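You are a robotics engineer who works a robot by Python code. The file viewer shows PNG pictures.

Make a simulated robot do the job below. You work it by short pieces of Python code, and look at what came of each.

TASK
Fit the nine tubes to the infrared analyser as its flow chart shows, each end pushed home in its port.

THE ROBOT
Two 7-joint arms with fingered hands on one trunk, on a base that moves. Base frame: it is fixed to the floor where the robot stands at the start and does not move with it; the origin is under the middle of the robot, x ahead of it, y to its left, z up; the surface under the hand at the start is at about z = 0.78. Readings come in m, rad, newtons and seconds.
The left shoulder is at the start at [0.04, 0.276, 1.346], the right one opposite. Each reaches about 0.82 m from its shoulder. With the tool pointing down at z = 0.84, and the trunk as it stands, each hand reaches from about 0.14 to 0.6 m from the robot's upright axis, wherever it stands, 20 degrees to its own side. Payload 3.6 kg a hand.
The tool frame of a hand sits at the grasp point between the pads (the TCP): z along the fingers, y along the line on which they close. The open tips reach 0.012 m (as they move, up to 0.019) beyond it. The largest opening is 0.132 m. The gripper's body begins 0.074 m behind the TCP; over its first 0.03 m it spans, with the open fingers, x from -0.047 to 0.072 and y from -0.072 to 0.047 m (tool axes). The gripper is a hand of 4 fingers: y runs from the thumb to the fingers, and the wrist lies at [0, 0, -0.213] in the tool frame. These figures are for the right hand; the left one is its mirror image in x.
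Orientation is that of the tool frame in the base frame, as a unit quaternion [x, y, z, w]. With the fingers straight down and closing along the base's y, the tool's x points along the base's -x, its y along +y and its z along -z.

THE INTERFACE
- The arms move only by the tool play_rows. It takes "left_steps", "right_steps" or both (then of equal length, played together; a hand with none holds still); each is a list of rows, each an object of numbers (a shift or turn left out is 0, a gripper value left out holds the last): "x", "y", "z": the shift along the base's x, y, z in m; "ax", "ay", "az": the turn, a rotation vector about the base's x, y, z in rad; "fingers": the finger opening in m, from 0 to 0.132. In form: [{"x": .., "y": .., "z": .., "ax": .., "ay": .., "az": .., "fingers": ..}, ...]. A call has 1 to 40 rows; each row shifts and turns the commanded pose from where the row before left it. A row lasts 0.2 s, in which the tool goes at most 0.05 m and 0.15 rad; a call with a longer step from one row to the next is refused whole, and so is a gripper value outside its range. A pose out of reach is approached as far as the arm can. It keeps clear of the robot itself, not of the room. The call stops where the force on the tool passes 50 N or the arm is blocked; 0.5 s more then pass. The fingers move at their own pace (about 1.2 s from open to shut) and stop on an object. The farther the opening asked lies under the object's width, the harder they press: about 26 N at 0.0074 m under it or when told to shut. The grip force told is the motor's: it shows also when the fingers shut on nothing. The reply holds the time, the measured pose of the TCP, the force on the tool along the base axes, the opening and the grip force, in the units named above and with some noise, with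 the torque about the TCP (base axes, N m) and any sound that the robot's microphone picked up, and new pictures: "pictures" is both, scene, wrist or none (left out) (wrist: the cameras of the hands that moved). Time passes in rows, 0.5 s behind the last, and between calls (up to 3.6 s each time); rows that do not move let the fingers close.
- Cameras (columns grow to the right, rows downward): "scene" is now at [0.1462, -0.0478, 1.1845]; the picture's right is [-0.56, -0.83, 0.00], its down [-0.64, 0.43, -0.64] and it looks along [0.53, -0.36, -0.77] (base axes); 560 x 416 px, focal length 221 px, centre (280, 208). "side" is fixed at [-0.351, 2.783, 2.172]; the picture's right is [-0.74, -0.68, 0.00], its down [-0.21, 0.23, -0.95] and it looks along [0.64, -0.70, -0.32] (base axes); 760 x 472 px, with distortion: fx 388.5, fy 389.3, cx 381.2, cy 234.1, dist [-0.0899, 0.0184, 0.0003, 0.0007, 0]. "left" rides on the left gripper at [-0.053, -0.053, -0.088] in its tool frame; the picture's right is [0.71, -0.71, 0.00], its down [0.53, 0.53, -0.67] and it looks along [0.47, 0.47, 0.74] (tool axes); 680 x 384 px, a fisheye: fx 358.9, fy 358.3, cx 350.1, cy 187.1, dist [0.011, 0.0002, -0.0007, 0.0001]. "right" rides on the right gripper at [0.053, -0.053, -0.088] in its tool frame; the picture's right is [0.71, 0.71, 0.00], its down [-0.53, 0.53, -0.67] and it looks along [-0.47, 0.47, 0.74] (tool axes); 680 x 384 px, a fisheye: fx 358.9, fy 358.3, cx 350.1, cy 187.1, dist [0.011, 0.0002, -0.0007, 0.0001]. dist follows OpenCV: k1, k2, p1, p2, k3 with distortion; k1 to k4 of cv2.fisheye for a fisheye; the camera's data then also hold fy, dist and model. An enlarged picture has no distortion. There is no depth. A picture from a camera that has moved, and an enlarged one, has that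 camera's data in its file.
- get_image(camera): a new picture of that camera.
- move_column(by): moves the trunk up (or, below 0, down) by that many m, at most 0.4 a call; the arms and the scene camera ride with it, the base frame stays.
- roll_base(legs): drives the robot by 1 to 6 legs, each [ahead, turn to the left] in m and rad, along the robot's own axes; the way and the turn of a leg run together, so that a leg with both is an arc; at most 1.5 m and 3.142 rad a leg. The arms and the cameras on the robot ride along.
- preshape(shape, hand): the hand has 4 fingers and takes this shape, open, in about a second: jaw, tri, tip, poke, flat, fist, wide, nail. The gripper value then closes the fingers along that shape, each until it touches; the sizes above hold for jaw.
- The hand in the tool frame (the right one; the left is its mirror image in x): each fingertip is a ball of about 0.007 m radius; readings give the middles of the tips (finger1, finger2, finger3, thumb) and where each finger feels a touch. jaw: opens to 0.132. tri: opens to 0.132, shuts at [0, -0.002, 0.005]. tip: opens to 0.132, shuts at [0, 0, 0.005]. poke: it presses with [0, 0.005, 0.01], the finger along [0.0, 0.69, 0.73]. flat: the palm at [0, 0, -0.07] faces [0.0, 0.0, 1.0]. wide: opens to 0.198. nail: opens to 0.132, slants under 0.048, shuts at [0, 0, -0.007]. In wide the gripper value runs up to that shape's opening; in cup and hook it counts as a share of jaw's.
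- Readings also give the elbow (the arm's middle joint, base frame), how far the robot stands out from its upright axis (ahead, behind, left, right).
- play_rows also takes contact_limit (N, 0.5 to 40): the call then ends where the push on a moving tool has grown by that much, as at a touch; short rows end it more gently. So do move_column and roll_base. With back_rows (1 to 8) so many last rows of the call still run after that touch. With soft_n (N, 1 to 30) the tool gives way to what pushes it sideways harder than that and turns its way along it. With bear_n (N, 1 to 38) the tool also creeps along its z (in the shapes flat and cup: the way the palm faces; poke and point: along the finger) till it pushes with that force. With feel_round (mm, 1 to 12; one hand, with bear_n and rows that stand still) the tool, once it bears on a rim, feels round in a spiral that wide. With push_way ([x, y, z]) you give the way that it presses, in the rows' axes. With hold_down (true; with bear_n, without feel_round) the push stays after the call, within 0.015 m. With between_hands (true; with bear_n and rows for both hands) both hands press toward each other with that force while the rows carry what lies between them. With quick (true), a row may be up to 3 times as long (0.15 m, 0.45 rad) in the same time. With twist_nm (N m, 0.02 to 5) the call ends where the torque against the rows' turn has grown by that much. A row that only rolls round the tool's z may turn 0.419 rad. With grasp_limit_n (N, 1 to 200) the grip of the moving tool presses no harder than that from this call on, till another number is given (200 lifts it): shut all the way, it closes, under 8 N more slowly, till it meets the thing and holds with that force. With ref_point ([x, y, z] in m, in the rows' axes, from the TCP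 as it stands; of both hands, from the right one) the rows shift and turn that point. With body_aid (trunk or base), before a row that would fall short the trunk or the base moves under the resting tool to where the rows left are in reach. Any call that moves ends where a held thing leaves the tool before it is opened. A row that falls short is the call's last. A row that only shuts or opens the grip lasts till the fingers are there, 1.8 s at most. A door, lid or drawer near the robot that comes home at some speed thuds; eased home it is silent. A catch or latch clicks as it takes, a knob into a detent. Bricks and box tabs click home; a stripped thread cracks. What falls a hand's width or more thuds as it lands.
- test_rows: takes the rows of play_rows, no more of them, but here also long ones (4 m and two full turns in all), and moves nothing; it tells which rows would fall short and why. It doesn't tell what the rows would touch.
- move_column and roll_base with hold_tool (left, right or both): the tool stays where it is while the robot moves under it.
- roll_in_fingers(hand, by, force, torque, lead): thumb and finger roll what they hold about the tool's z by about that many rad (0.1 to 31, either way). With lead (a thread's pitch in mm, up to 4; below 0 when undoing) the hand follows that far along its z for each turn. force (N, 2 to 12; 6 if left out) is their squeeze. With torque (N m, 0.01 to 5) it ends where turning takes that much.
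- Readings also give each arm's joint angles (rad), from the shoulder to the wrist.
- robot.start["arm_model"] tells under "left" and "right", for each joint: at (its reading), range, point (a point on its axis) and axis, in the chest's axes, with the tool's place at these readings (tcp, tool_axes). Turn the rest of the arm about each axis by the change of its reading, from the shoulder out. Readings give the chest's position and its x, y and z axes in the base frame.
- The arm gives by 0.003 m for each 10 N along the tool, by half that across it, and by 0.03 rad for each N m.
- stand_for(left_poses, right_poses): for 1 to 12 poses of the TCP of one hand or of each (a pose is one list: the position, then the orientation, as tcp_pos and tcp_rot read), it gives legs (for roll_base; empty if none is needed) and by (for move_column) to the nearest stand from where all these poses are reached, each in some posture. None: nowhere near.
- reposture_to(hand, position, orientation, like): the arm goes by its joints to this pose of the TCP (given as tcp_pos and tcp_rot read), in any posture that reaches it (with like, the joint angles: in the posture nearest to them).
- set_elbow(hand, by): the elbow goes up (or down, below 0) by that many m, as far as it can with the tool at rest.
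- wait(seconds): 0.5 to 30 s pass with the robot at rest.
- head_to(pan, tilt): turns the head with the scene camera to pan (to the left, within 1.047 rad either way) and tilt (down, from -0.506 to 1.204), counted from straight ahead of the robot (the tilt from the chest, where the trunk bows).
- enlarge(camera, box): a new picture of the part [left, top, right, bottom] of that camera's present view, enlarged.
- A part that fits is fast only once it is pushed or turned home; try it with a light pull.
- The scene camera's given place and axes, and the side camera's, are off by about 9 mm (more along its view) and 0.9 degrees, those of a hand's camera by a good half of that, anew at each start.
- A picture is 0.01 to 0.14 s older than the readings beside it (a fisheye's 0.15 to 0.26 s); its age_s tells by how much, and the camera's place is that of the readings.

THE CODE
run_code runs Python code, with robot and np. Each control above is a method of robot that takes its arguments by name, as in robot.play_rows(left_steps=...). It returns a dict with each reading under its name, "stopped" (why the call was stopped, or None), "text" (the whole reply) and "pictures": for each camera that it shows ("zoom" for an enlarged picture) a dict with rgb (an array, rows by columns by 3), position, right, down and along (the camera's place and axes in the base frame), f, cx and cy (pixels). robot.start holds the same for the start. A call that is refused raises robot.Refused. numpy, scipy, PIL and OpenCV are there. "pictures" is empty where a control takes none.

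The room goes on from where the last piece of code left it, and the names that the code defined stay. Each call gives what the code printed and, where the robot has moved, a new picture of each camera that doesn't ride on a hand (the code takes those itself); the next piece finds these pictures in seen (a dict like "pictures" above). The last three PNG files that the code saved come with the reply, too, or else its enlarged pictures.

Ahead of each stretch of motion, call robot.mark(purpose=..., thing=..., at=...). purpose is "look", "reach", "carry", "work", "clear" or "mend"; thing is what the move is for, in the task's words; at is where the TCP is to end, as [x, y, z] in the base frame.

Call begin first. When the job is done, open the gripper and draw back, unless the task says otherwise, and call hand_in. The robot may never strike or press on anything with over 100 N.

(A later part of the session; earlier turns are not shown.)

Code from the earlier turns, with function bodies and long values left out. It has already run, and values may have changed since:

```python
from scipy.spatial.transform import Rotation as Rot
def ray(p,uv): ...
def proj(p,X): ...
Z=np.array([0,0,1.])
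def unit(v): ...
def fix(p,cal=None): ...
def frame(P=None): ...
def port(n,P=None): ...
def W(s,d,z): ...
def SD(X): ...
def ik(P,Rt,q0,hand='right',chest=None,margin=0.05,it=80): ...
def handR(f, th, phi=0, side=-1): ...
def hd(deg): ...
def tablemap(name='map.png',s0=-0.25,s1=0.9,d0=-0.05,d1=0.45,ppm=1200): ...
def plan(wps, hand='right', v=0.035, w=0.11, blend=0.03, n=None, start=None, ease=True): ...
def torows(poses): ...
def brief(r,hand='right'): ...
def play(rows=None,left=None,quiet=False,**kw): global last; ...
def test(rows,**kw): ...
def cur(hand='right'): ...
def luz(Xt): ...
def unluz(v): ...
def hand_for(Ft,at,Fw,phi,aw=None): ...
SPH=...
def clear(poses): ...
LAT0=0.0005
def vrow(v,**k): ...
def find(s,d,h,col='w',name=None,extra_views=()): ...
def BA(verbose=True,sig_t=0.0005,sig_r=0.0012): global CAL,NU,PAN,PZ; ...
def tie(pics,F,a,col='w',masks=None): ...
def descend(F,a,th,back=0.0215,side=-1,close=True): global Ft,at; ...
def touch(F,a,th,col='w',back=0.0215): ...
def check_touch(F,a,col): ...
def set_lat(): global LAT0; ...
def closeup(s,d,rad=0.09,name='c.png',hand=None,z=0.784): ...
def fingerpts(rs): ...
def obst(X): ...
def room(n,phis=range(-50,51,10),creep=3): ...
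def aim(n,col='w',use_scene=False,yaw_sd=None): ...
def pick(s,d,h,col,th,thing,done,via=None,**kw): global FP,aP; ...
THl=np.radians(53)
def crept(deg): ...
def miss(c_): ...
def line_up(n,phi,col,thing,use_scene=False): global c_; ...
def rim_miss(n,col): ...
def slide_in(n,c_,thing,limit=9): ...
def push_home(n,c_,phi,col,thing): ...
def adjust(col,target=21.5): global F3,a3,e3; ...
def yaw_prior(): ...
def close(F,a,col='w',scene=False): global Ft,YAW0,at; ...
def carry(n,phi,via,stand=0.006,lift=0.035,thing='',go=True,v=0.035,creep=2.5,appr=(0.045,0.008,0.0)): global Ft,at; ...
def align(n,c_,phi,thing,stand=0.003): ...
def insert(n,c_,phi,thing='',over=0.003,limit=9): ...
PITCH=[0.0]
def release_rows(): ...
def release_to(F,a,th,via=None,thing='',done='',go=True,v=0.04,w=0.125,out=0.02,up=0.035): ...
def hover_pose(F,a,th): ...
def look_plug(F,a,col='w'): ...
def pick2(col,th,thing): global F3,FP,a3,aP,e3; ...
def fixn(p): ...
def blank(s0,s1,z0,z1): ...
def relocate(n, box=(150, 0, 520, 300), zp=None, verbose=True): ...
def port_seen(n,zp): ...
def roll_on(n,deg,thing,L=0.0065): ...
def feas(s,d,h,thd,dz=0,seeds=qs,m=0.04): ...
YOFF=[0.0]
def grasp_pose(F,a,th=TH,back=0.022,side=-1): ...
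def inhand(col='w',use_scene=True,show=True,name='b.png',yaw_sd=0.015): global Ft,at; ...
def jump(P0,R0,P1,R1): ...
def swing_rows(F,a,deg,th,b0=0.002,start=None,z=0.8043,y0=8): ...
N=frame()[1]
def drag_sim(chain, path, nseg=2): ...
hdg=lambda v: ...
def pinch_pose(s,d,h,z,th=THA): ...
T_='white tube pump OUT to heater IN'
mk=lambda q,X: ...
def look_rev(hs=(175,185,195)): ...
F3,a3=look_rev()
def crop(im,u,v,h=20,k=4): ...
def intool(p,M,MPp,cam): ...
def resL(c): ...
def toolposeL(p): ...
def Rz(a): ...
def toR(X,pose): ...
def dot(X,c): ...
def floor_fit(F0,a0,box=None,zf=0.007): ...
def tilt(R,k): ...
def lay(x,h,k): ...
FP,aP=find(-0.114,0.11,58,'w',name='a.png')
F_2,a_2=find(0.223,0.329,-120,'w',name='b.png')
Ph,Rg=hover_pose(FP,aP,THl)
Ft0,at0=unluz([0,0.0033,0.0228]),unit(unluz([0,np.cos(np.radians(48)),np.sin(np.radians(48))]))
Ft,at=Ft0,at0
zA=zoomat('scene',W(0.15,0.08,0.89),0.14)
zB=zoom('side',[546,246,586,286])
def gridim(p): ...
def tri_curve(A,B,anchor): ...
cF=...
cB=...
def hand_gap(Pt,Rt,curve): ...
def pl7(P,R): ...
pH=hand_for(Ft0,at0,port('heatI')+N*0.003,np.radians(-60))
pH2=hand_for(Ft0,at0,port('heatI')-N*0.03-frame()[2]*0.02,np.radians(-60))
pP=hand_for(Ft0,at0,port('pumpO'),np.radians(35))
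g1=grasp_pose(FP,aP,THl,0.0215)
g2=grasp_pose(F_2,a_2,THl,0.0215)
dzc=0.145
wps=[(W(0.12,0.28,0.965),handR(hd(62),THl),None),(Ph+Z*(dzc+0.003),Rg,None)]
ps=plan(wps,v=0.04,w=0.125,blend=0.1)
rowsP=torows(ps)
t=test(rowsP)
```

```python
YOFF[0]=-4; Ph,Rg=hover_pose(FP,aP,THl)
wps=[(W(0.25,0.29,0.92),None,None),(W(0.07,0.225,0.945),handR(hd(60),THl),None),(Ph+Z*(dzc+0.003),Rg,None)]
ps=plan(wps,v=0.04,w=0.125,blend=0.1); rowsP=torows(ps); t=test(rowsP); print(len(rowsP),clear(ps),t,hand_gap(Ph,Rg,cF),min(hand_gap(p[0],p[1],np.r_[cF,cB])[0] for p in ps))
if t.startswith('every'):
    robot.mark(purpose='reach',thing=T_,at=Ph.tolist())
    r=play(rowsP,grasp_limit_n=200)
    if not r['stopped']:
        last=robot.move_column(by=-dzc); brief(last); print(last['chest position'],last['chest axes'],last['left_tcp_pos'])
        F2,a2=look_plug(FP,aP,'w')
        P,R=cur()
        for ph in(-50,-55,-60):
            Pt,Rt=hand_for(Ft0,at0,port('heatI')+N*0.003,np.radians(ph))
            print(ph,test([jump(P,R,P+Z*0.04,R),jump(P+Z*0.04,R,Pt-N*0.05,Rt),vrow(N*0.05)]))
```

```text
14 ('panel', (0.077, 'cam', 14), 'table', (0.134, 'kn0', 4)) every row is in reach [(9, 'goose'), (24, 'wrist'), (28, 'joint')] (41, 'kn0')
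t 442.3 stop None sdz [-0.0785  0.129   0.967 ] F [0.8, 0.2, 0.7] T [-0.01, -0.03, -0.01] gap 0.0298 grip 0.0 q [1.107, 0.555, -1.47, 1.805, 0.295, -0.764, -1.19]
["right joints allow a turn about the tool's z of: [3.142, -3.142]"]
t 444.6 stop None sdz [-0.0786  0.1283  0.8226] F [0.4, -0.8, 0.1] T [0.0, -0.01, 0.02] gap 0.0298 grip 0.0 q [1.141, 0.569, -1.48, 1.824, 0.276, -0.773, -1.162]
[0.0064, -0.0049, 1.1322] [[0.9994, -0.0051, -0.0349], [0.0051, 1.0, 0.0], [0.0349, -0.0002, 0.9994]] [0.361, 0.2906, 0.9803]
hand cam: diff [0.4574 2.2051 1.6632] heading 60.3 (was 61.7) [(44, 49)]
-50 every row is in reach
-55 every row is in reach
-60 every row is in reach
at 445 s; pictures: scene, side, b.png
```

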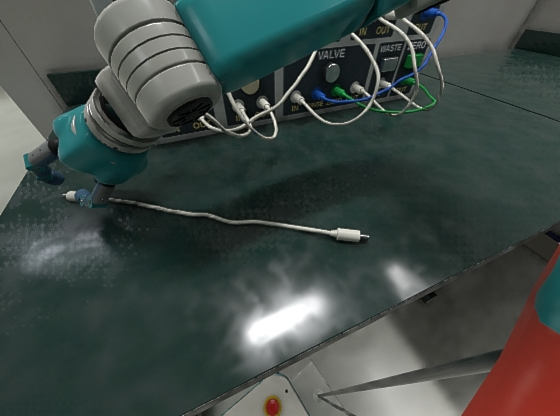

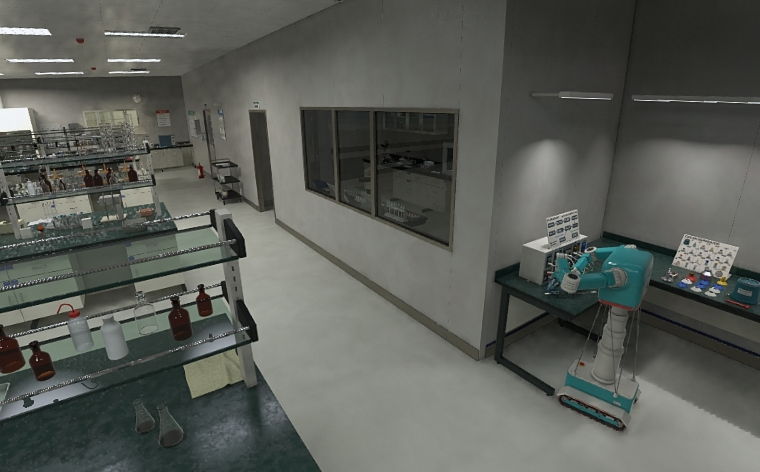

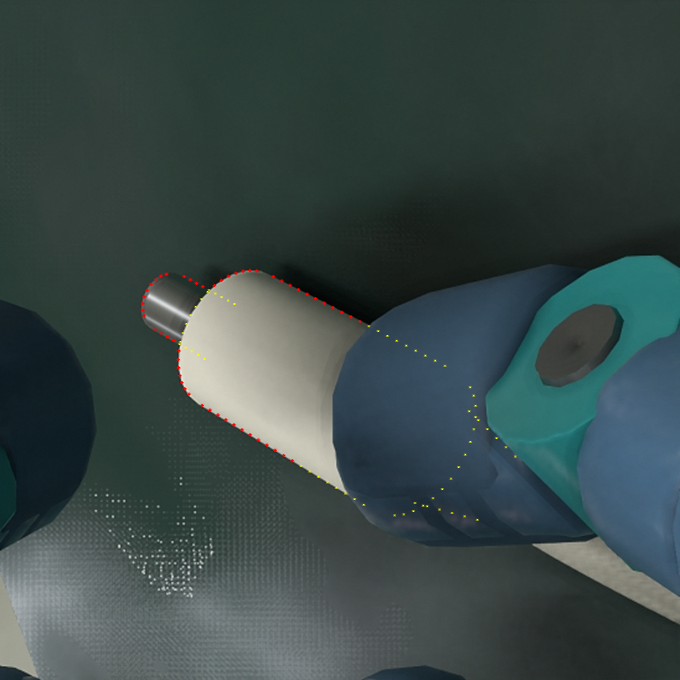

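```python
YOFF[0]=0; ok=pick2('w',THl,T_); print(ok)
```

```text
hand cam: diff [0.4545 2.2071 1.6614] heading 60.3 (was 61.7) [(44, 49)]
t 446.7 stop stopped in row 7 (right hand): the force on the tool changed by as much as was asked; the commanded pose now lies on the row's line, as far along as the tool got sdz [-0.0971  0.1208  0.8029] F [-1.1, -0.2, 1.3] T [-0.04, 0.01, 0.01] gap 0.0288 grip 0.1 q [1.147, 0.511, -1.508, 1.698, 0.286, -0.665, -1.197]
['right_touch: [[0.0256, 0.0042, 0.0102], [0.0038, 0.0268, 0.01], -, -]', "right joints allow a turn about the tool's z of: [3.142, -2.967]", "stopped in row 7 (right hand): the force on the tool changed by as much as was asked; the commanded pose now lies on the row's line, as far along as the tool got"]
face from pinch (along,left,up) [21.0728 -0.8966 -2.9284] yaw -1.4 [(50, 58)] tcp z 0.8028
True
at 447 s; pictures: scene, side, b.png
```

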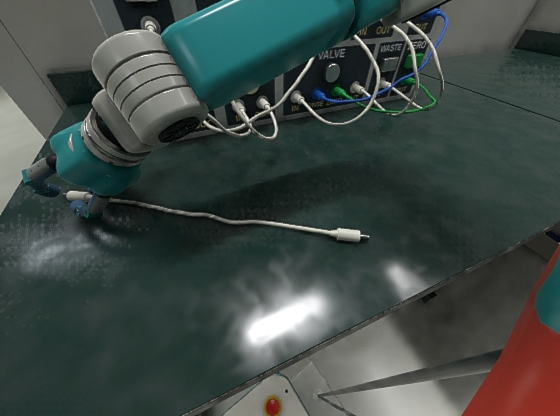

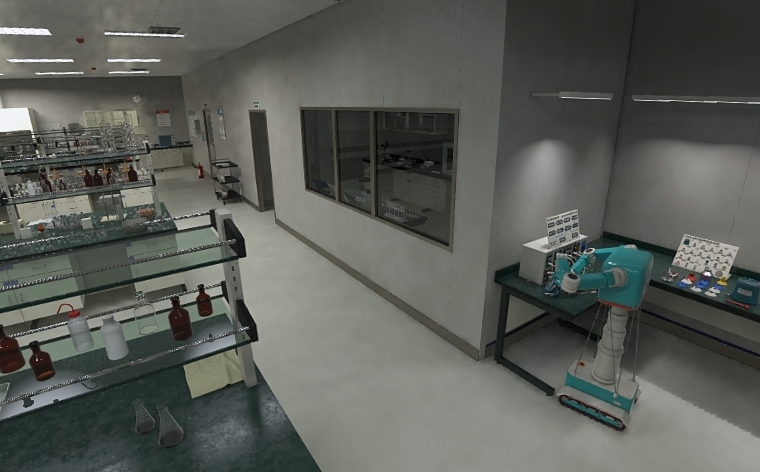

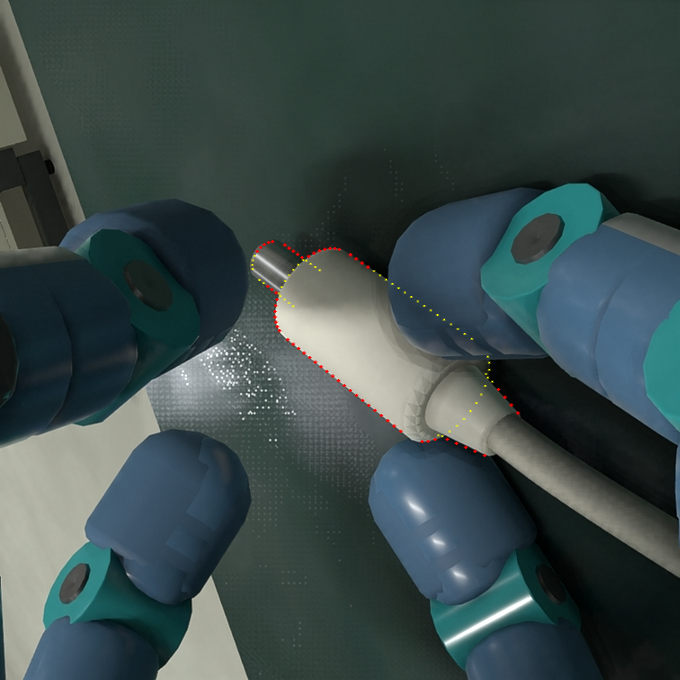

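```python
close(F3,a3,'w'); room('heatI',[-50,-55,-60,-65]); ph=-60
viaI=[(-0.045,0.085,0.838,28,-35)]
carry('heatI',ph,viaI,thing=T_,lift=0.025,appr=(0.03,0.005,-0.012),go=False)
Fc,ac=crept(2.5); Pt,Rt=hand_for(Fc,ac,port('heatI')-N*0.017,np.radians(ph)); P,R=cur()
wps=[(P+Z*0.025,None,None)]+[hand_for(Ft,at,W(s,d,z),np.radians(p_),hd(h))+(None,) for s,d,z,h,p_ in viaI]+[(Pt-N*0.03+Z*0.005-frame()[2]*0.012,Rt,None),(Pt,Rt,None)]
print([hand_gap(p[0],p[1],cF)[0] for p in plan(wps,blend=0.05)])
```

```text
t 448.7 stop None sdz [-0.0972  0.1207  0.8026] F [0.1, 0.1, -0.3] T [0.0, 0.0, 0.04] gap 0.0076 grip 26.0 q [1.145, 0.511, -1.508, 1.698, 0.284, -0.663, -1.197]
['right_mean force: [-0.11, 0.05, -0.04]', 'right_touch: [[0.0113, 0.0036, 0.006], [0.0027, 0.0124, 0.0056], -, -]', "right joints allow a turn about the tool's z of: [3.142, -2.967]"]
[[0.0131, -0.0001, 0.0039], [0.0002, 0.016, 0.0043], [-0.0059, -0.0002, 0.0048], [-0.0006, -0.0018, 0.0014]]
face [ 2.2229  2.8719 23.5567] theta 51.4 yaw 2.3 [(28, 33)] shift [0. 0. 0.]
heatI  -50   2.5 block   f3 |  -7.1 block   f3 |  -1.5 block   f3
heatI  -55   4.0 block   f3 |  -4.9 block   f3 |  -1.4 block   f3
heatI  -60   5.6 block   f3 |  -2.7 block   f3 |  -0.6 block   f3
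heatI  -65   5.7 panel   f2 |  -0.7 block   f3 |   0.8 block   f3
21 ('panel', (0.042, 'kn3', 17), 'table', (0.008, 'kn0', 0)) every row is in reach
[(10, 'joint'), (16, 'joint'), (23, 'goose'), (22, 'goose'), (27, 'goose'), (18, 'cam'), (15, 'cam'), (17, 'cam'), (21, 'cam'), (26, 'cam'), (31, 'cam'), (34, 'cam'), (37, 'cam'), (32, 'cam'), (29, 'cam'), (31, 'cam'), (27, 'cam'), (21, 'cam')]
at 449 s; pictures: scene, side, b.png
```

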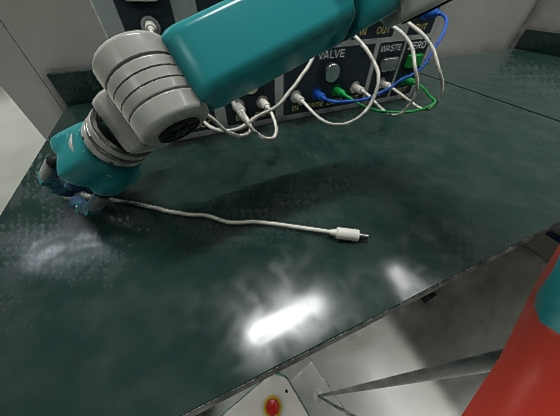

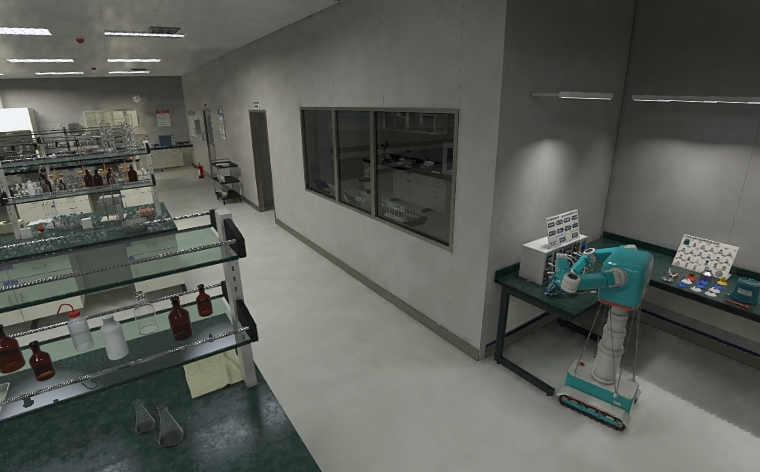

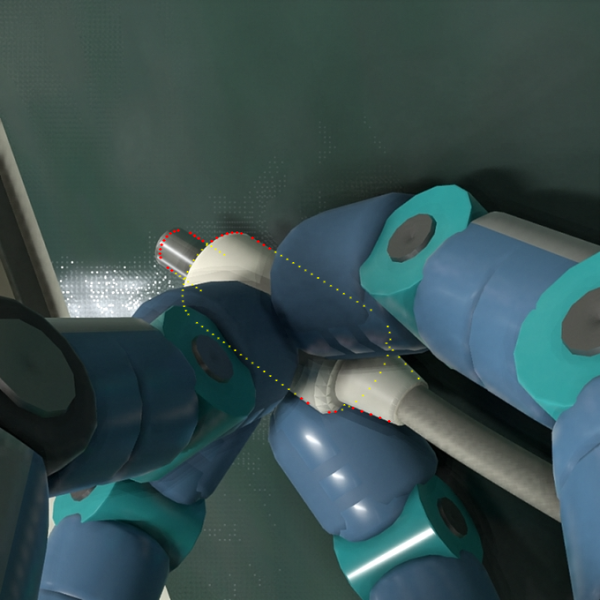

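```python
viaI=[(-0.055,0.068,0.838,28,-35)]
if carry('heatI',ph,viaI,thing=T_,lift=0.025,appr=(0.025,0.005,-0.012)):
    line_up('heatI',ph,'w',T_)
```

```text
21 ('panel', (0.042, 'kn3', 17), 'table', (0.008, 'kn0', 0)) every row is in reach
t 453.5 stop None sdz [0.0345 0.0368 0.8391] F [0.4, -0.6, -0.1] T [0.02, 0.02, 0.0] gap 0.0074 grip 26.2 q [1.318, 0.014, -1.66, 1.021, 0.422, -1.963, -1.267]
['right_mean force: [0.23, 0.02, 0.19]', 'right_touch: [[0.0114, 0.0027, 0.0068], [0.0037, 0.0125, 0.0058], -, -]', "right joints allow a turn about the tool's z of: [4.538, -1.92]"]
face [ 1.8333  4.0044 21.5004] theta 42.6 yaw 1.1 [(27, 30)] shift [0. 0. 0.]
print match: n 18 rms 1.33 port off [-1.661   0.3395  1.0773] depth sd 0.22
ring [-1.673   0.3395  0.912 ] 12.15 0.75
pin tip from port (s,d,z) [-0.6129  5.8855  2.0058] yaw 4.9 pitch 4.2
t 454.8 stop None sdz [0.0336 0.0319 0.8388] F [0.2, -0.1, -0.7] T [0.03, -0.01, 0.04] gap 0.0074 grip 26.4 q [1.33, -0.04, -1.599, 0.873, 0.483, -1.941, -1.333]
['right_touch: [[0.0116, 0.0032, 0.0065], [0.003, 0.0134, 0.0063], -, -]', "right joints allow a turn about the tool's z of: [4.014, -1.745]"]
face [ 1.8595  3.9962 21.6023] theta 42.5 yaw 1.0 [(29, 30)] shift [0. 0. 0.]
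print match: n 18 rms 0.39 port off [-1.8535  0.9155  1.2858] depth sd 0.25
ring [-1.8346  0.9155  1.0281] 12.18 0.69
pin tip from port (s,d,z) [ 0.092   3.7291 -0.1346] yaw -0.1 pitch -0.1
at 455 s; pictures: scene, side, b.png
```

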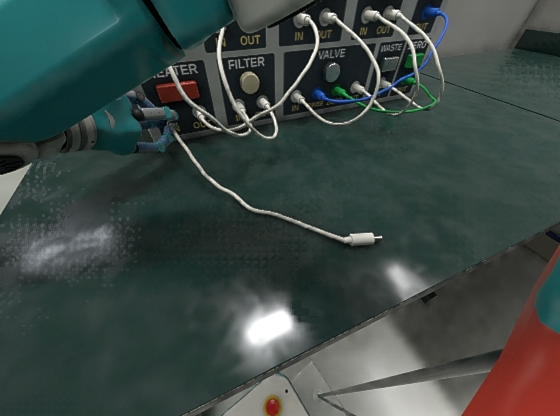

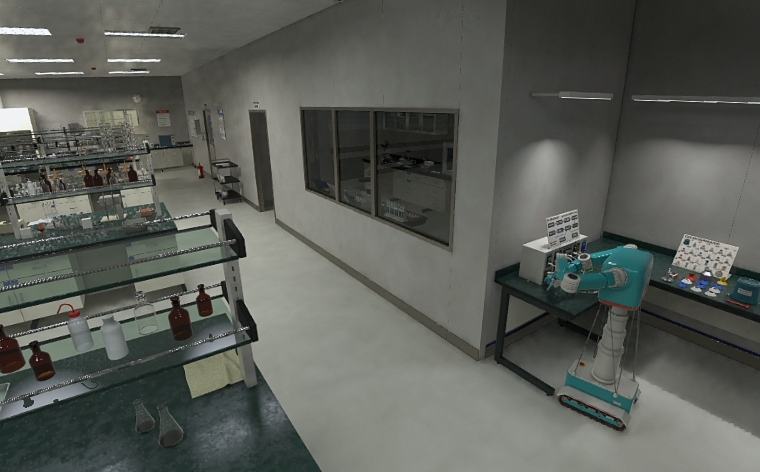

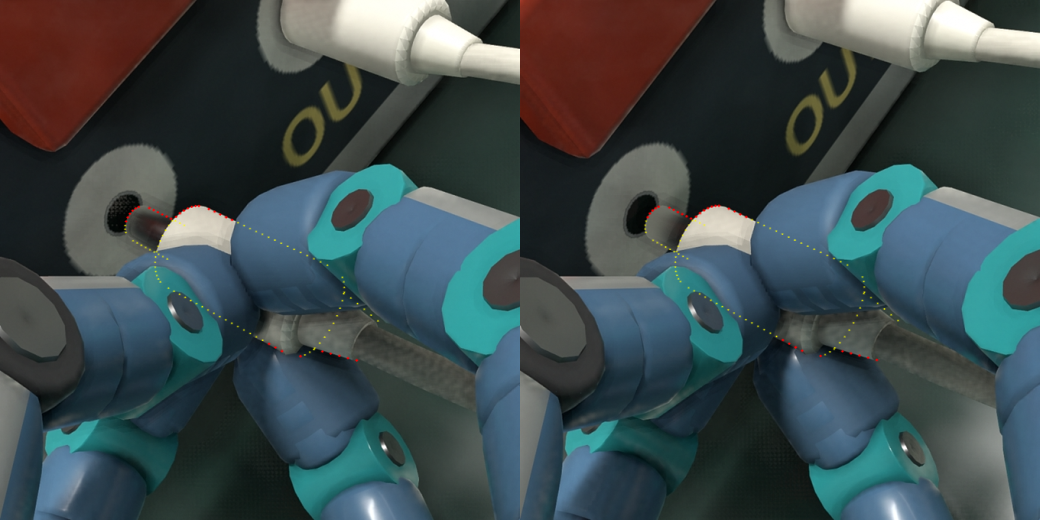

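```python
room('heatI',[-55,-60,-65],creep=0); print(test([vrow(N*0.018)]))
P,R=cur(); Pt=P+N*0.0147
for i,t_ in enumerate(last['right_fingertips']): print(i,SD(Pt+R@np.array(t_)).round(4))
```

```text
heatI  -55   2.2 block   f3 |  -5.0 block   f3 |  -4.8 block   f3
heatI  -60   3.6 panel   f2 |  -2.6 block   f3 |  -3.5 block   f3
heatI  -65   3.6 panel   f2 |  -0.7 block   f3 |  -1.5 block   f3
every row is in reach
0 [0.0456 0.0222 0.8431]
1 [0.0368 0.0232 0.8245]
2 [0.0316 0.0114 0.836 ]
3 [0.0334 0.0157 0.8405]
at 455 s; pictures: scene, side
```

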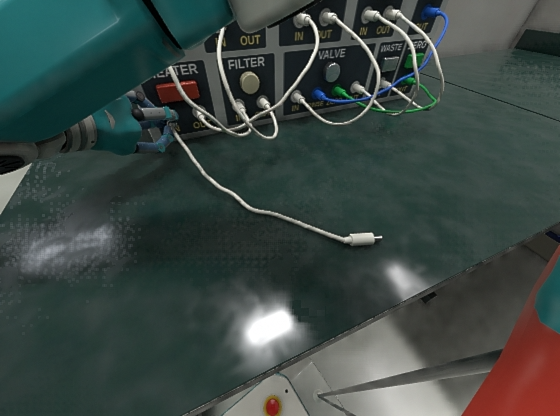

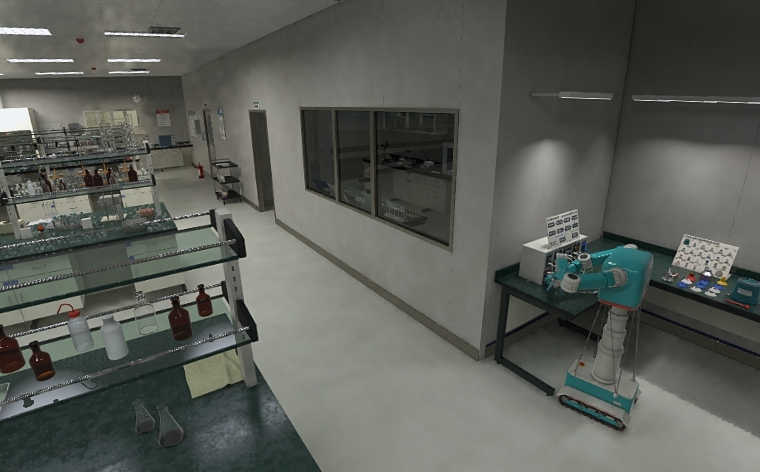

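```python
c_=aim('heatI','w'); ok=push_home('heatI',c_,ph,'w',T_); print(ok); tablemap()
```

```text
face [ 1.8601  3.9973 21.6029] theta 42.5 yaw 1.0 [(29, 30)] shift [0. 0. 0.]
print match: n 18 rms 0.39 port off [-1.8522  0.9146  1.2853] depth sd 0.25
ring [-1.8504  0.9146  1.0276] 12.18 0.71
pin tip from port (s,d,z) [ 0.0994  3.7287 -0.1352] yaw -0.1 pitch -0.1
t 457.6 stop stopped in row 9 (right hand): the force on the tool changed by as much as was asked; the commanded pose now lies on the row's line, as far along as the tool got sdz [0.0334 0.0176 0.8383] F [1.3, 2.7, -3.1] T [0.03, -0.05, 0.01] gap 0.0073 grip 25.7 q [1.333, -0.059, -1.6, 0.785, 0.475, -1.883, -1.365]
['right_touch: [[0.0106, 0.0027, 0.0087], [0.0031, 0.0129, 0.0063], -, -]', "right joints allow a turn about the tool's z of: [4.014, -1.745]", 'heard: snap', "stopped in row 9 (right hand): the force on the tool changed by as much as was asked; the commanded pose now lies on the row's line, as far along as the tool got"]
face from port (s,d,z) [ 1.3796 -1.4646 -2.4266] push -0.7
True
at 458 s; pictures: scene, side, b.png, a.png, map.png
```

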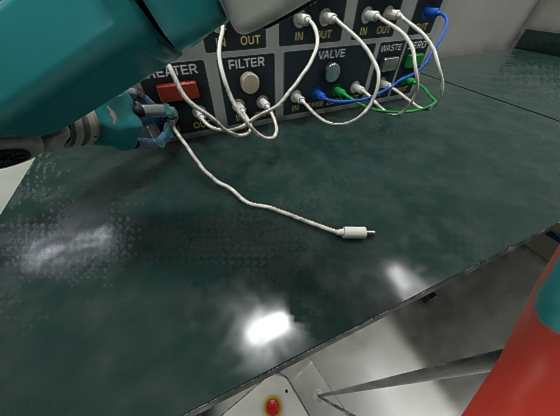

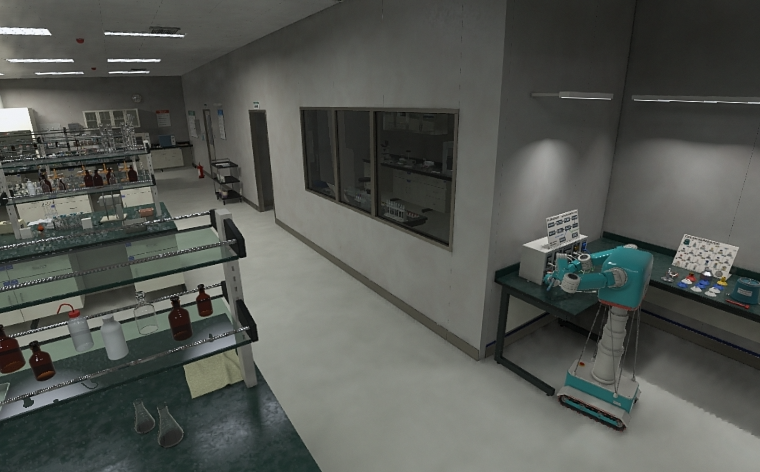

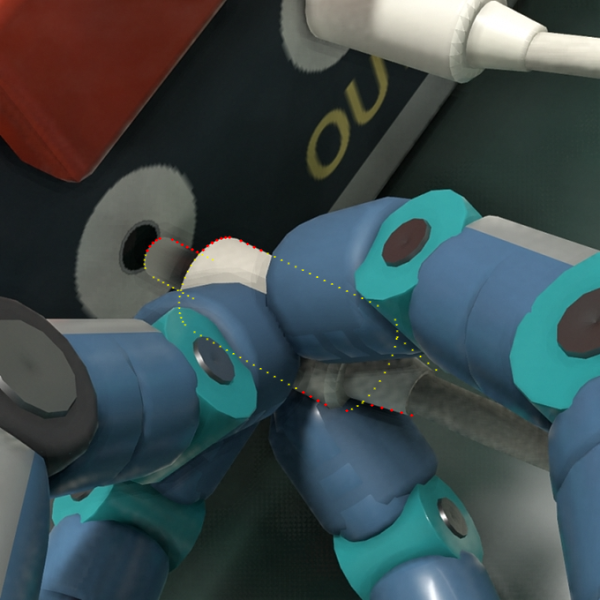

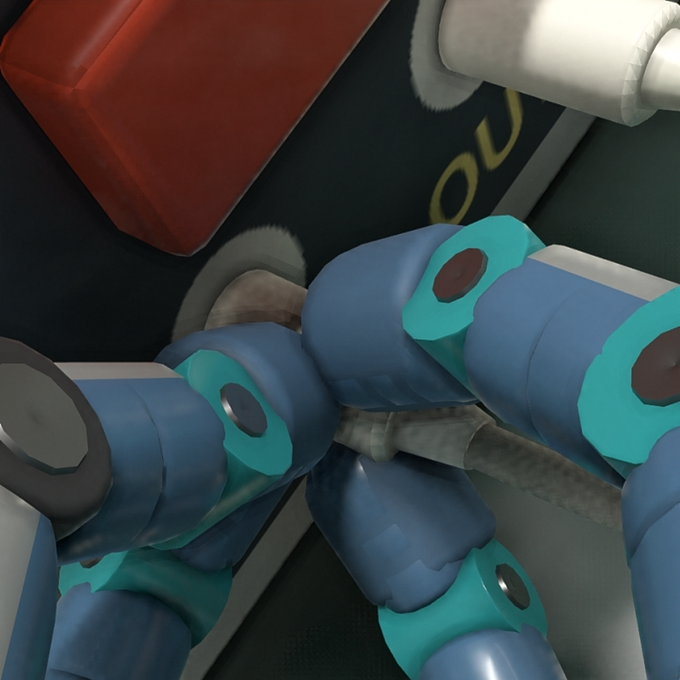

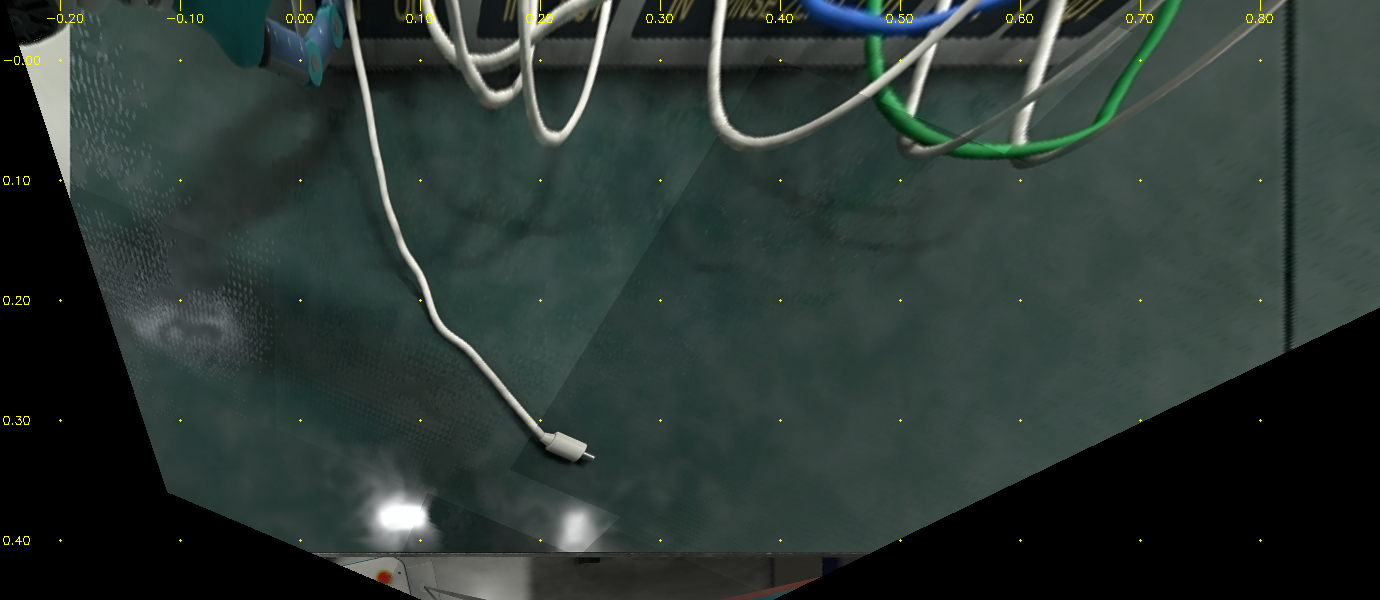

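```python
FP,aP=find(0.236,0.327,-112,'w',name='a.png')
PITCH[0]=8; TH2=np.radians(52)
via2=[(W(-0.005,0.17,0.875),handR(hd(-12),TH2,-0.7),None),(W(0.11,0.28,0.875),handR(hd(-65),TH2,-0.25),None)]
release_to(FP,aP,TH2,go=False,via=via2,out=0.025,up=0.02)
rel,P1,R1,vup=release_rows(); Ph,Rg=hover_pose(FP,aP,TH2)
wps=[(P1-N*0.025+vup*0.02,None,None)]+via2+[(Ph+Z*0.03-Rg[:,2]*0.01,Rg,None),(Ph,Rg,None)]
print([hand_gap(p[0],p[1],np.r_[cF,cB])[0] for p in plan(wps,start=(P1,R1),v=0.04,w=0.125,blend=0.05)])
```

```text
plug at [0.2334 0.327  0.7864] heading -114.0 [(79, 86)]
26 ('panel', (0.035, 'kn3', 0), 'table', (0.022, 'kn1', 0)) right hand would fall short: row 9, 10, 11, 12, 13, 14, 15, 16, 17, 18, 19, 20, 21, 22, 23, 24, 25 (row 9: the arm would meet the robot's body; short by 0.018 m and 0.087 rad; another posture of the arm reaches the last pose; with body_aid the robot looks for a place from which the rows are in reach)
[(26, 'cam'), (38, 'cam'), (44, 'kn0'), (48, 'f0'), (55, 'f0'), (52, 'f3'), (49, 'f3'), (53, 'f3'), (60, 'f3'), (61, 'f2'), (65, 'f2'), (69, 'f2'), (74, 'kn2'), (79, 'kn2'), (85, 'kn2'), (92, 'kn2'), (98, 'palm'), (93, 'palm'), (89, 'palm'), (83, 'joint'), (67, 'joint'), (60, 'joint'), (55, 'joint')]
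at 458 s; pictures: scene, side, a.png
```

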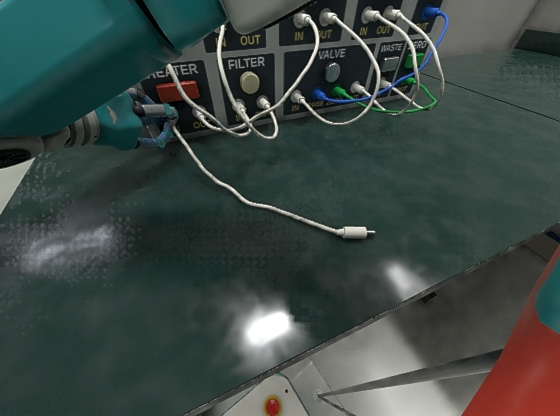

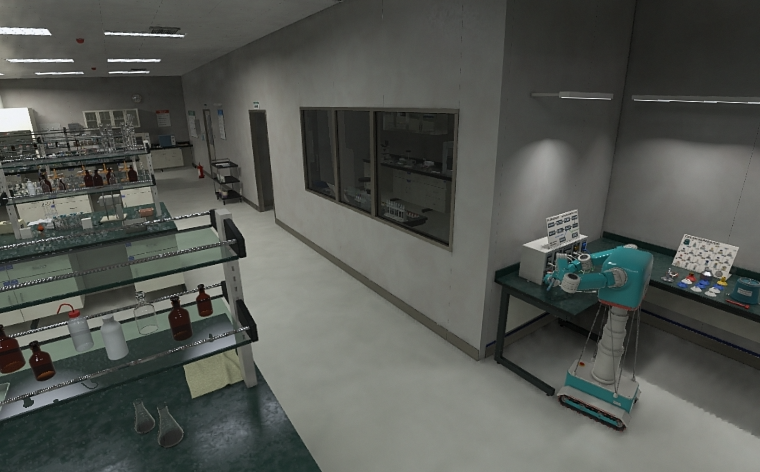

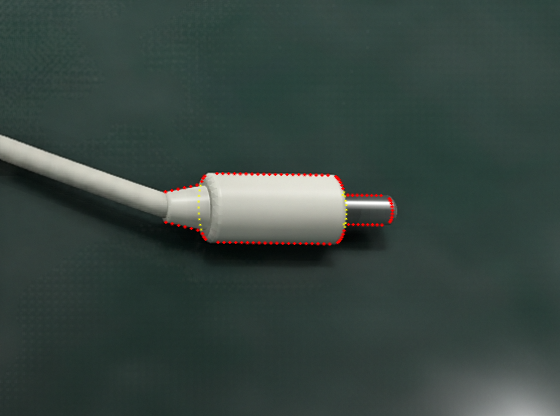

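```python
def try2(via,out=0.025,up=0.015,th=TH2):
    release_to(FP,aP,th,go=False,via=via,out=out,up=up)
    rel,P1,R1,vup=release_rows(); Ph,Rg=hover_pose(FP,aP,th)
    wps=[(P1-N*out+vup*up,None,None)]+via+[(Ph+Z*0.03-Rg[:,2]*0.01,Rg,None),(Ph,Rg,None)]
    print('   ',min(hand_gap(p[0],p[1],np.r_[cF,cB])[0] for p in plan(wps,start=(P1,R1),v=0.04,w=0.125,blend=0.05)))
V=lambda s,d,z,h,p,t=50:(W(s,d,z),handR(hd(h),np.radians(t),np.radians(p)),None)
cands=[[V(0.02,0.16,0.875,10,-25),V(0.14,0.24,0.87,-10,-5,40),V(0.22,0.28,0.86,-65,0,42)],
       [V(0.015,0.15,0.87,12,-25),V(0.10,0.22,0.865,5,0,35),V(0.21,0.27,0.86,-55,5,35)],
       [V(0.02,0.17,0.875,5,-20),V(0.2,0.26,0.87,-35,0,40)]]
for c in cands: try2(c)
```

```text
32 ('panel', (0.035, 'kn3', 0), 'table', (0.022, 'kn1', 0)) every row is in reach
    (17, 'f3')
34 ('panel', (0.035, 'kn3', 0), 'table', (0.022, 'kn1', 0)) every row is in reach
    (14, 'f3')
31 ('panel', (0.035, 'kn3', 0), 'table', (0.022, 'kn1', 0)) every row is in reach
    (20, 'f3')
at 458 s; pictures: scene, side
```

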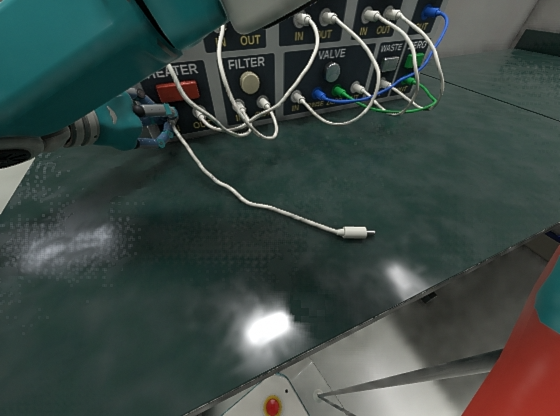

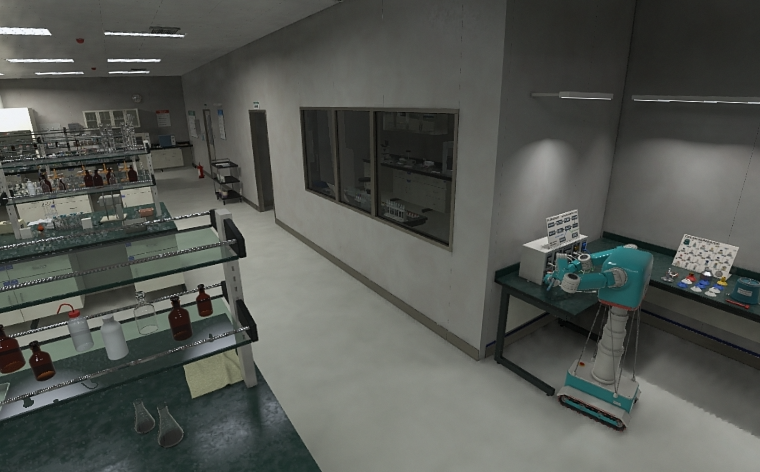

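```python
ok=pick(0.2334,0.327,-114,'w',TH2,T_,T_,via=cands[2],out=0.025,up=0.015); print(ok,last['right_elbow'],last['chest position'])
```

```text
plug at [0.2334 0.327  0.7864] heading -113.9 [(77, 85)]
31 ('panel', (0.035, 'kn3', 0), 'table', (0.022, 'kn1', 0)) every row is in reach
t 458.9 stop None sdz [0.0283 0.0369 0.845 ] F [-0.2, -0.6, 0.2] T [0.02, -0.02, -0.02] gap 0.0304 grip 0.0 q [1.328, 0.021, -1.649, 1.054, 0.414, -1.962, -1.285]
["right joints allow a turn about the tool's z of: [4.363, -1.92]"]
t 464.9 stop None sdz [0.1975 0.31   0.817 ] F [-0.9, 0.3, -0.2] T [-0.01, -0.04, 0.01] gap 0.03 grip 0.0 q [1.522, 0.442, -1.911, 1.826, 1.96, -1.651, 1.431]
["right joints allow a turn about the tool's z of: [1.92, -4.538]"]
[[0.0213, -0.0001, 0.005], [-0.0005, 0.0204, 0.004], [-0.0214, 0.0006, 0.0047], [0.0, -0.0208, 0.0063]]
hand cam: diff [-2.07    0.3716  1.2151] heading -114.5 (was -113.9) [(61, 62)]
t 466.8 stop stopped in row 6 (right hand): the force on the tool changed by as much as was asked; the commanded pose now lies on the row's line, as far along as the tool got sdz [0.2139 0.3204 0.8023] F [0.6, -0.4, 1.0] T [0.02, -0.03, -0.01] gap 0.0296 grip 0.0 q [1.487, 0.459, -1.944, 1.862, 1.915, -1.614, 1.461]
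['right_touch: [[0.0261, 0.0043, 0.0087], -, -, -]', "right joints allow a turn about the tool's z of: [1.745, -4.538]", "stopped in row 6 (right hand): the force on the tool changed by as much as was asked; the commanded pose now lies on the row's line, as far along as the tool got"]
face from pinch (along,left,up) [20.3399 -0.8133 -2.8462] yaw 0.7 [(57, 61)] tcp z 0.8022
True [0.3582, -0.3153, 1.1119] [0.0077, -0.0049, 1.1331]
at 467 s; pictures: scene, side, b.png
```

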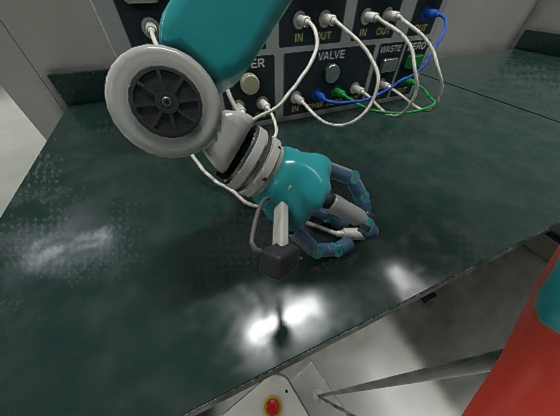

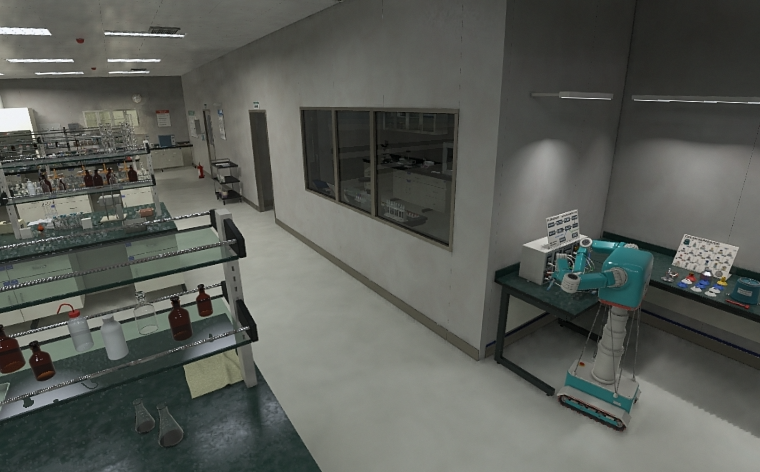

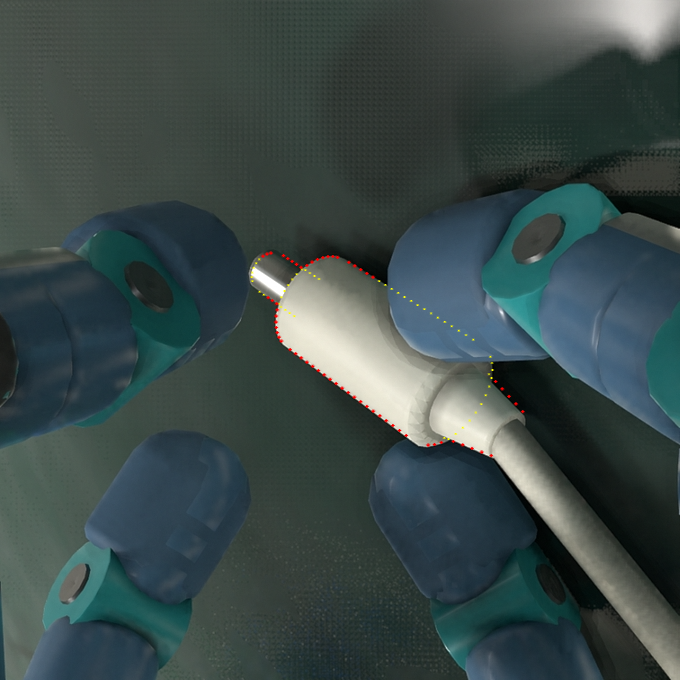

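```python
P,R=last['campose']; d=-a3*0.0011-np.cross(Z,a3)*0.0005; at=R.T@a3; Ft=R.T@(F3+Z*0.004-(P+d))
r=play([vrow(d),dict(fingers=0.0)]); print(r['right_fingertips']); set_lat()
YAW0=0.3*luz(at)[0]+yaw_prior(); v=luz(Ft); v[0]=LAT0+0.02*YAW0; Ft=unluz(v); v=luz(at); v[0]=YAW0; at=unit(unluz(v))
inhand('w',use_scene=True,yaw_sd=0.04); YAW0=luz(at)[0]; room('pumpO',range(25,61,5),creep=5)
ph=40
for via in([(0.24,0.25,0.89,-65,5),(0.215,0.14,0.96,-20,25)],[(0.25,0.23,0.90,-75,5),(0.22,0.12,0.965,-25,22)]):
    carry('pumpO',ph,via,thing=T_,go=False,creep=4,appr=(0.035,0.008,0.003))
```

```text
t 472.1 stop None sdz [0.2126 0.3202 0.8021] F [-0.2, -0.6, -0.2] T [0.01, -0.02, 0.0] gap 0.0077 grip 26.3 q [1.487, 0.452, -1.943, 1.859, 1.918, -1.616, 1.464]
['right_touch: [[0.012, 0.0031, 0.0054], [0.0027, 0.0119, 0.0058], -, -]', "right joints allow a turn about the tool's z of: [1.745, -4.538]"]
[[0.0139, 0.0002, 0.0025], [-0.0006, 0.0136, 0.004], [-0.0033, -0.0001, 0.0039], [0.0003, -0.0054, 0.0043]]
face [-0.4756  2.6638 24.3854] theta 50.7 yaw -3.2 [(31, 36), (33, 35)] shift [-0.2138 -1.1551 -0.1628]
pumpO   25   2.6 knob    f2 |  -3.0 knob    f2 |  -2.0 knob    f2
pumpO   30   5.5 knob    f2 |   0.6 knob    f2 |   0.2 knob    f2
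pumpO   35   6.0 panel   f2 |   1.7 panel   f3 |   2.8 knob    f2
pumpO   40   5.6 homO    f4 |   1.7 panel   f3 |   5.4 knob    f2
pumpO   45   5.1 homO    f4 |   1.7 panel   f3 |   7.9 knob    f2
pumpO   50   6.0 panel   f2 |   1.7 panel   f3 |   8.4 panel   f3
pumpO   55   6.0 panel   f2 |   1.7 panel   f3 |   7.4 homI    f3
pumpO   60   4.2 homI    f4 |   1.7 panel   f3 |   2.5 homI    f3
28 ('panel', (0.037, 'kn3', 24), 'table', (0.009, 'kn0', 0)) right hand would fall short: row 14, 15, 16, 17, 18, 19, 20, 21, 22 (row 14: joint 4 at its end (1 is at the shoulder); short by 0.007 m and 0.052 rad; another posture of the arm reaches the last pose; with body_aid the robot looks for a place from which the rows are in reach)
28 ('panel', (0.037, 'kn3', 24), 'table', (0.009, 'kn0', 0)) right hand would fall short: row 16, 17, 18, 19, 20 (row 16: joint 3, 4 at its end (1 is at the shoulder); short by 0.012 m and 0.105 rad; another posture of the arm reaches the last pose; with body_aid the robot looks for a place from which the rows are in reach)
at 476 s; pictures: scene, side, b.png
```

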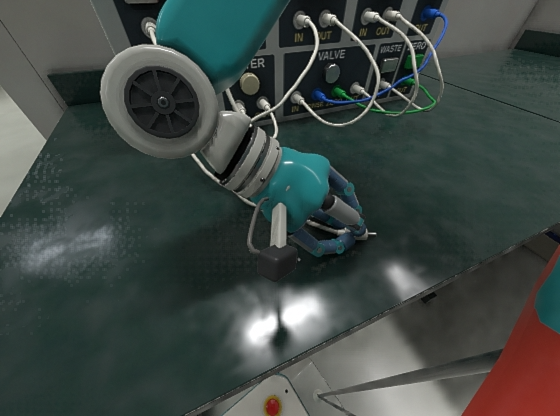

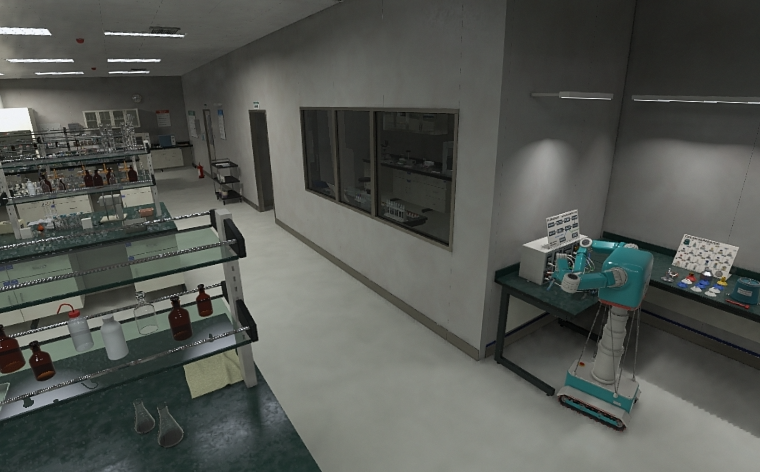

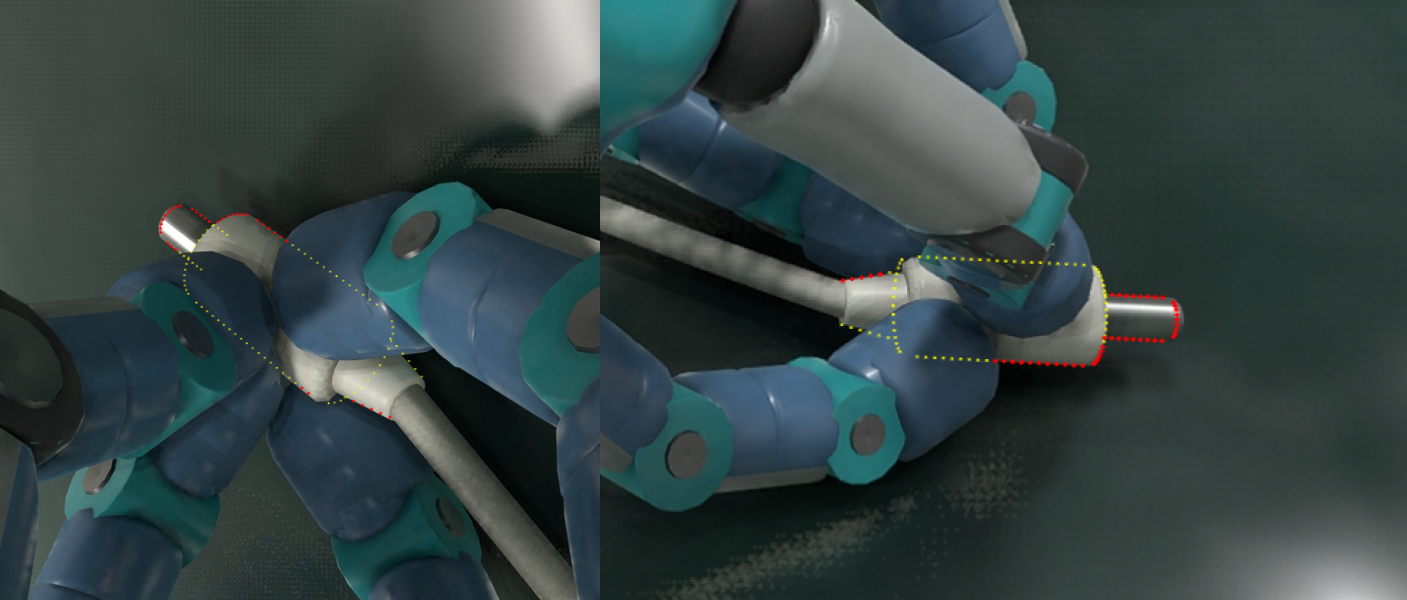

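```python
P,R=cur(); P1,R1=hand_for(Ft,at,W(0.25,0.27,0.825),0,hd(-95))
ps=plan([(P+Z*0.02,None,None),(P1,R1,None)],v=0.025,blend=0.02); rows=torows(ps); t=test(rows); print(len(rows),t,clear(ps),hand_gap(P1,R1,np.r_[cF,cB]),hand_gap(P1+Z*0.05,R1,np.r_[cF,cB]))
if t.startswith('every'):
    Pt,Rt=hand_for(Ft,at,port('pumpO')-N*0.017,np.radians(38)); robot.mark(purpose='carry',thing=T_,at=Pt.tolist())
    r=play(rows)
    if not r['stopped'] and r['right_finger_gap']>0.003:
        last=robot.move_column(by=0.125); brief(last); print(last['chest position'])
        inhand('w',use_scene=True,yaw_sd=0.03); YAW0=luz(at)[0]; room('pumpO',range(30,46,5),creep=3)
        ph=37
        carry('pumpO',ph,[(0.22,0.14,0.965,-25,22)],thing=T_,go=False,lift=0,creep=2,appr=(0.035,0.008,0.003))
```

```text
6 every row is in reach ('panel', (0.197, 'joint', 0), 'table', (0.009, 'kn0', 0)) [(72, 'palm'), (74, 'f1'), (74, 'f1')] [(79, 'kn1'), (79, 'f1'), (80, 'f1')]
t 480.0 stop None sdz [0.2305 0.2687 0.8383] F [0.7, 0.2, 0.3] T [-0.01, -0.02, 0.04] gap 0.0077 grip 25.3 q [1.607, 0.49, -1.96, 1.983, 1.749, -1.717, 1.22]
['right_touch: [[0.0124, 0.0033, 0.0051], [0.0028, 0.012, 0.007], -, -]', "right joints allow a turn about the tool's z of: [1.92, -4.189]"]
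t 482.3 stop None sdz [0.2302 0.2689 0.962 ] F [0.2, -0.1, -0.2] T [0.01, 0.05, -0.02] gap 0.0077 grip 25.8 q [1.447, 0.525, -1.819, 1.96, 1.665, -1.878, 1.22]
['right_touch: [[0.0117, 0.0024, 0.0054], [0.0029, 0.0122, 0.0073], -, -]']
[0.002, -0.0041, 1.2577]
face [-1.0074  2.872  23.8165] theta 48.8 yaw -4.7 [(33, 37), (28, 32)] shift [ 0.2435 -0.3177  1.3465]
pumpO   30   5.6 knob    f2 |   0.5 knob    f2 |   0.2 knob    f2
pumpO   35   5.9 panel   f2 |   1.2 panel   f3 |   2.7 knob    f2
pumpO   40   2.8 homO    f4 |   1.2 panel   f3 |   5.3 knob    f2
pumpO   45   2.7 homO    f4 |   1.2 panel   f3 |   7.7 knob    f2
23 ('panel', (0.036, 'kn3', 19), 'table', (0.156, 'kn0', 19)) every row is in reach
at 486 s; pictures: scene, side, b.png
```

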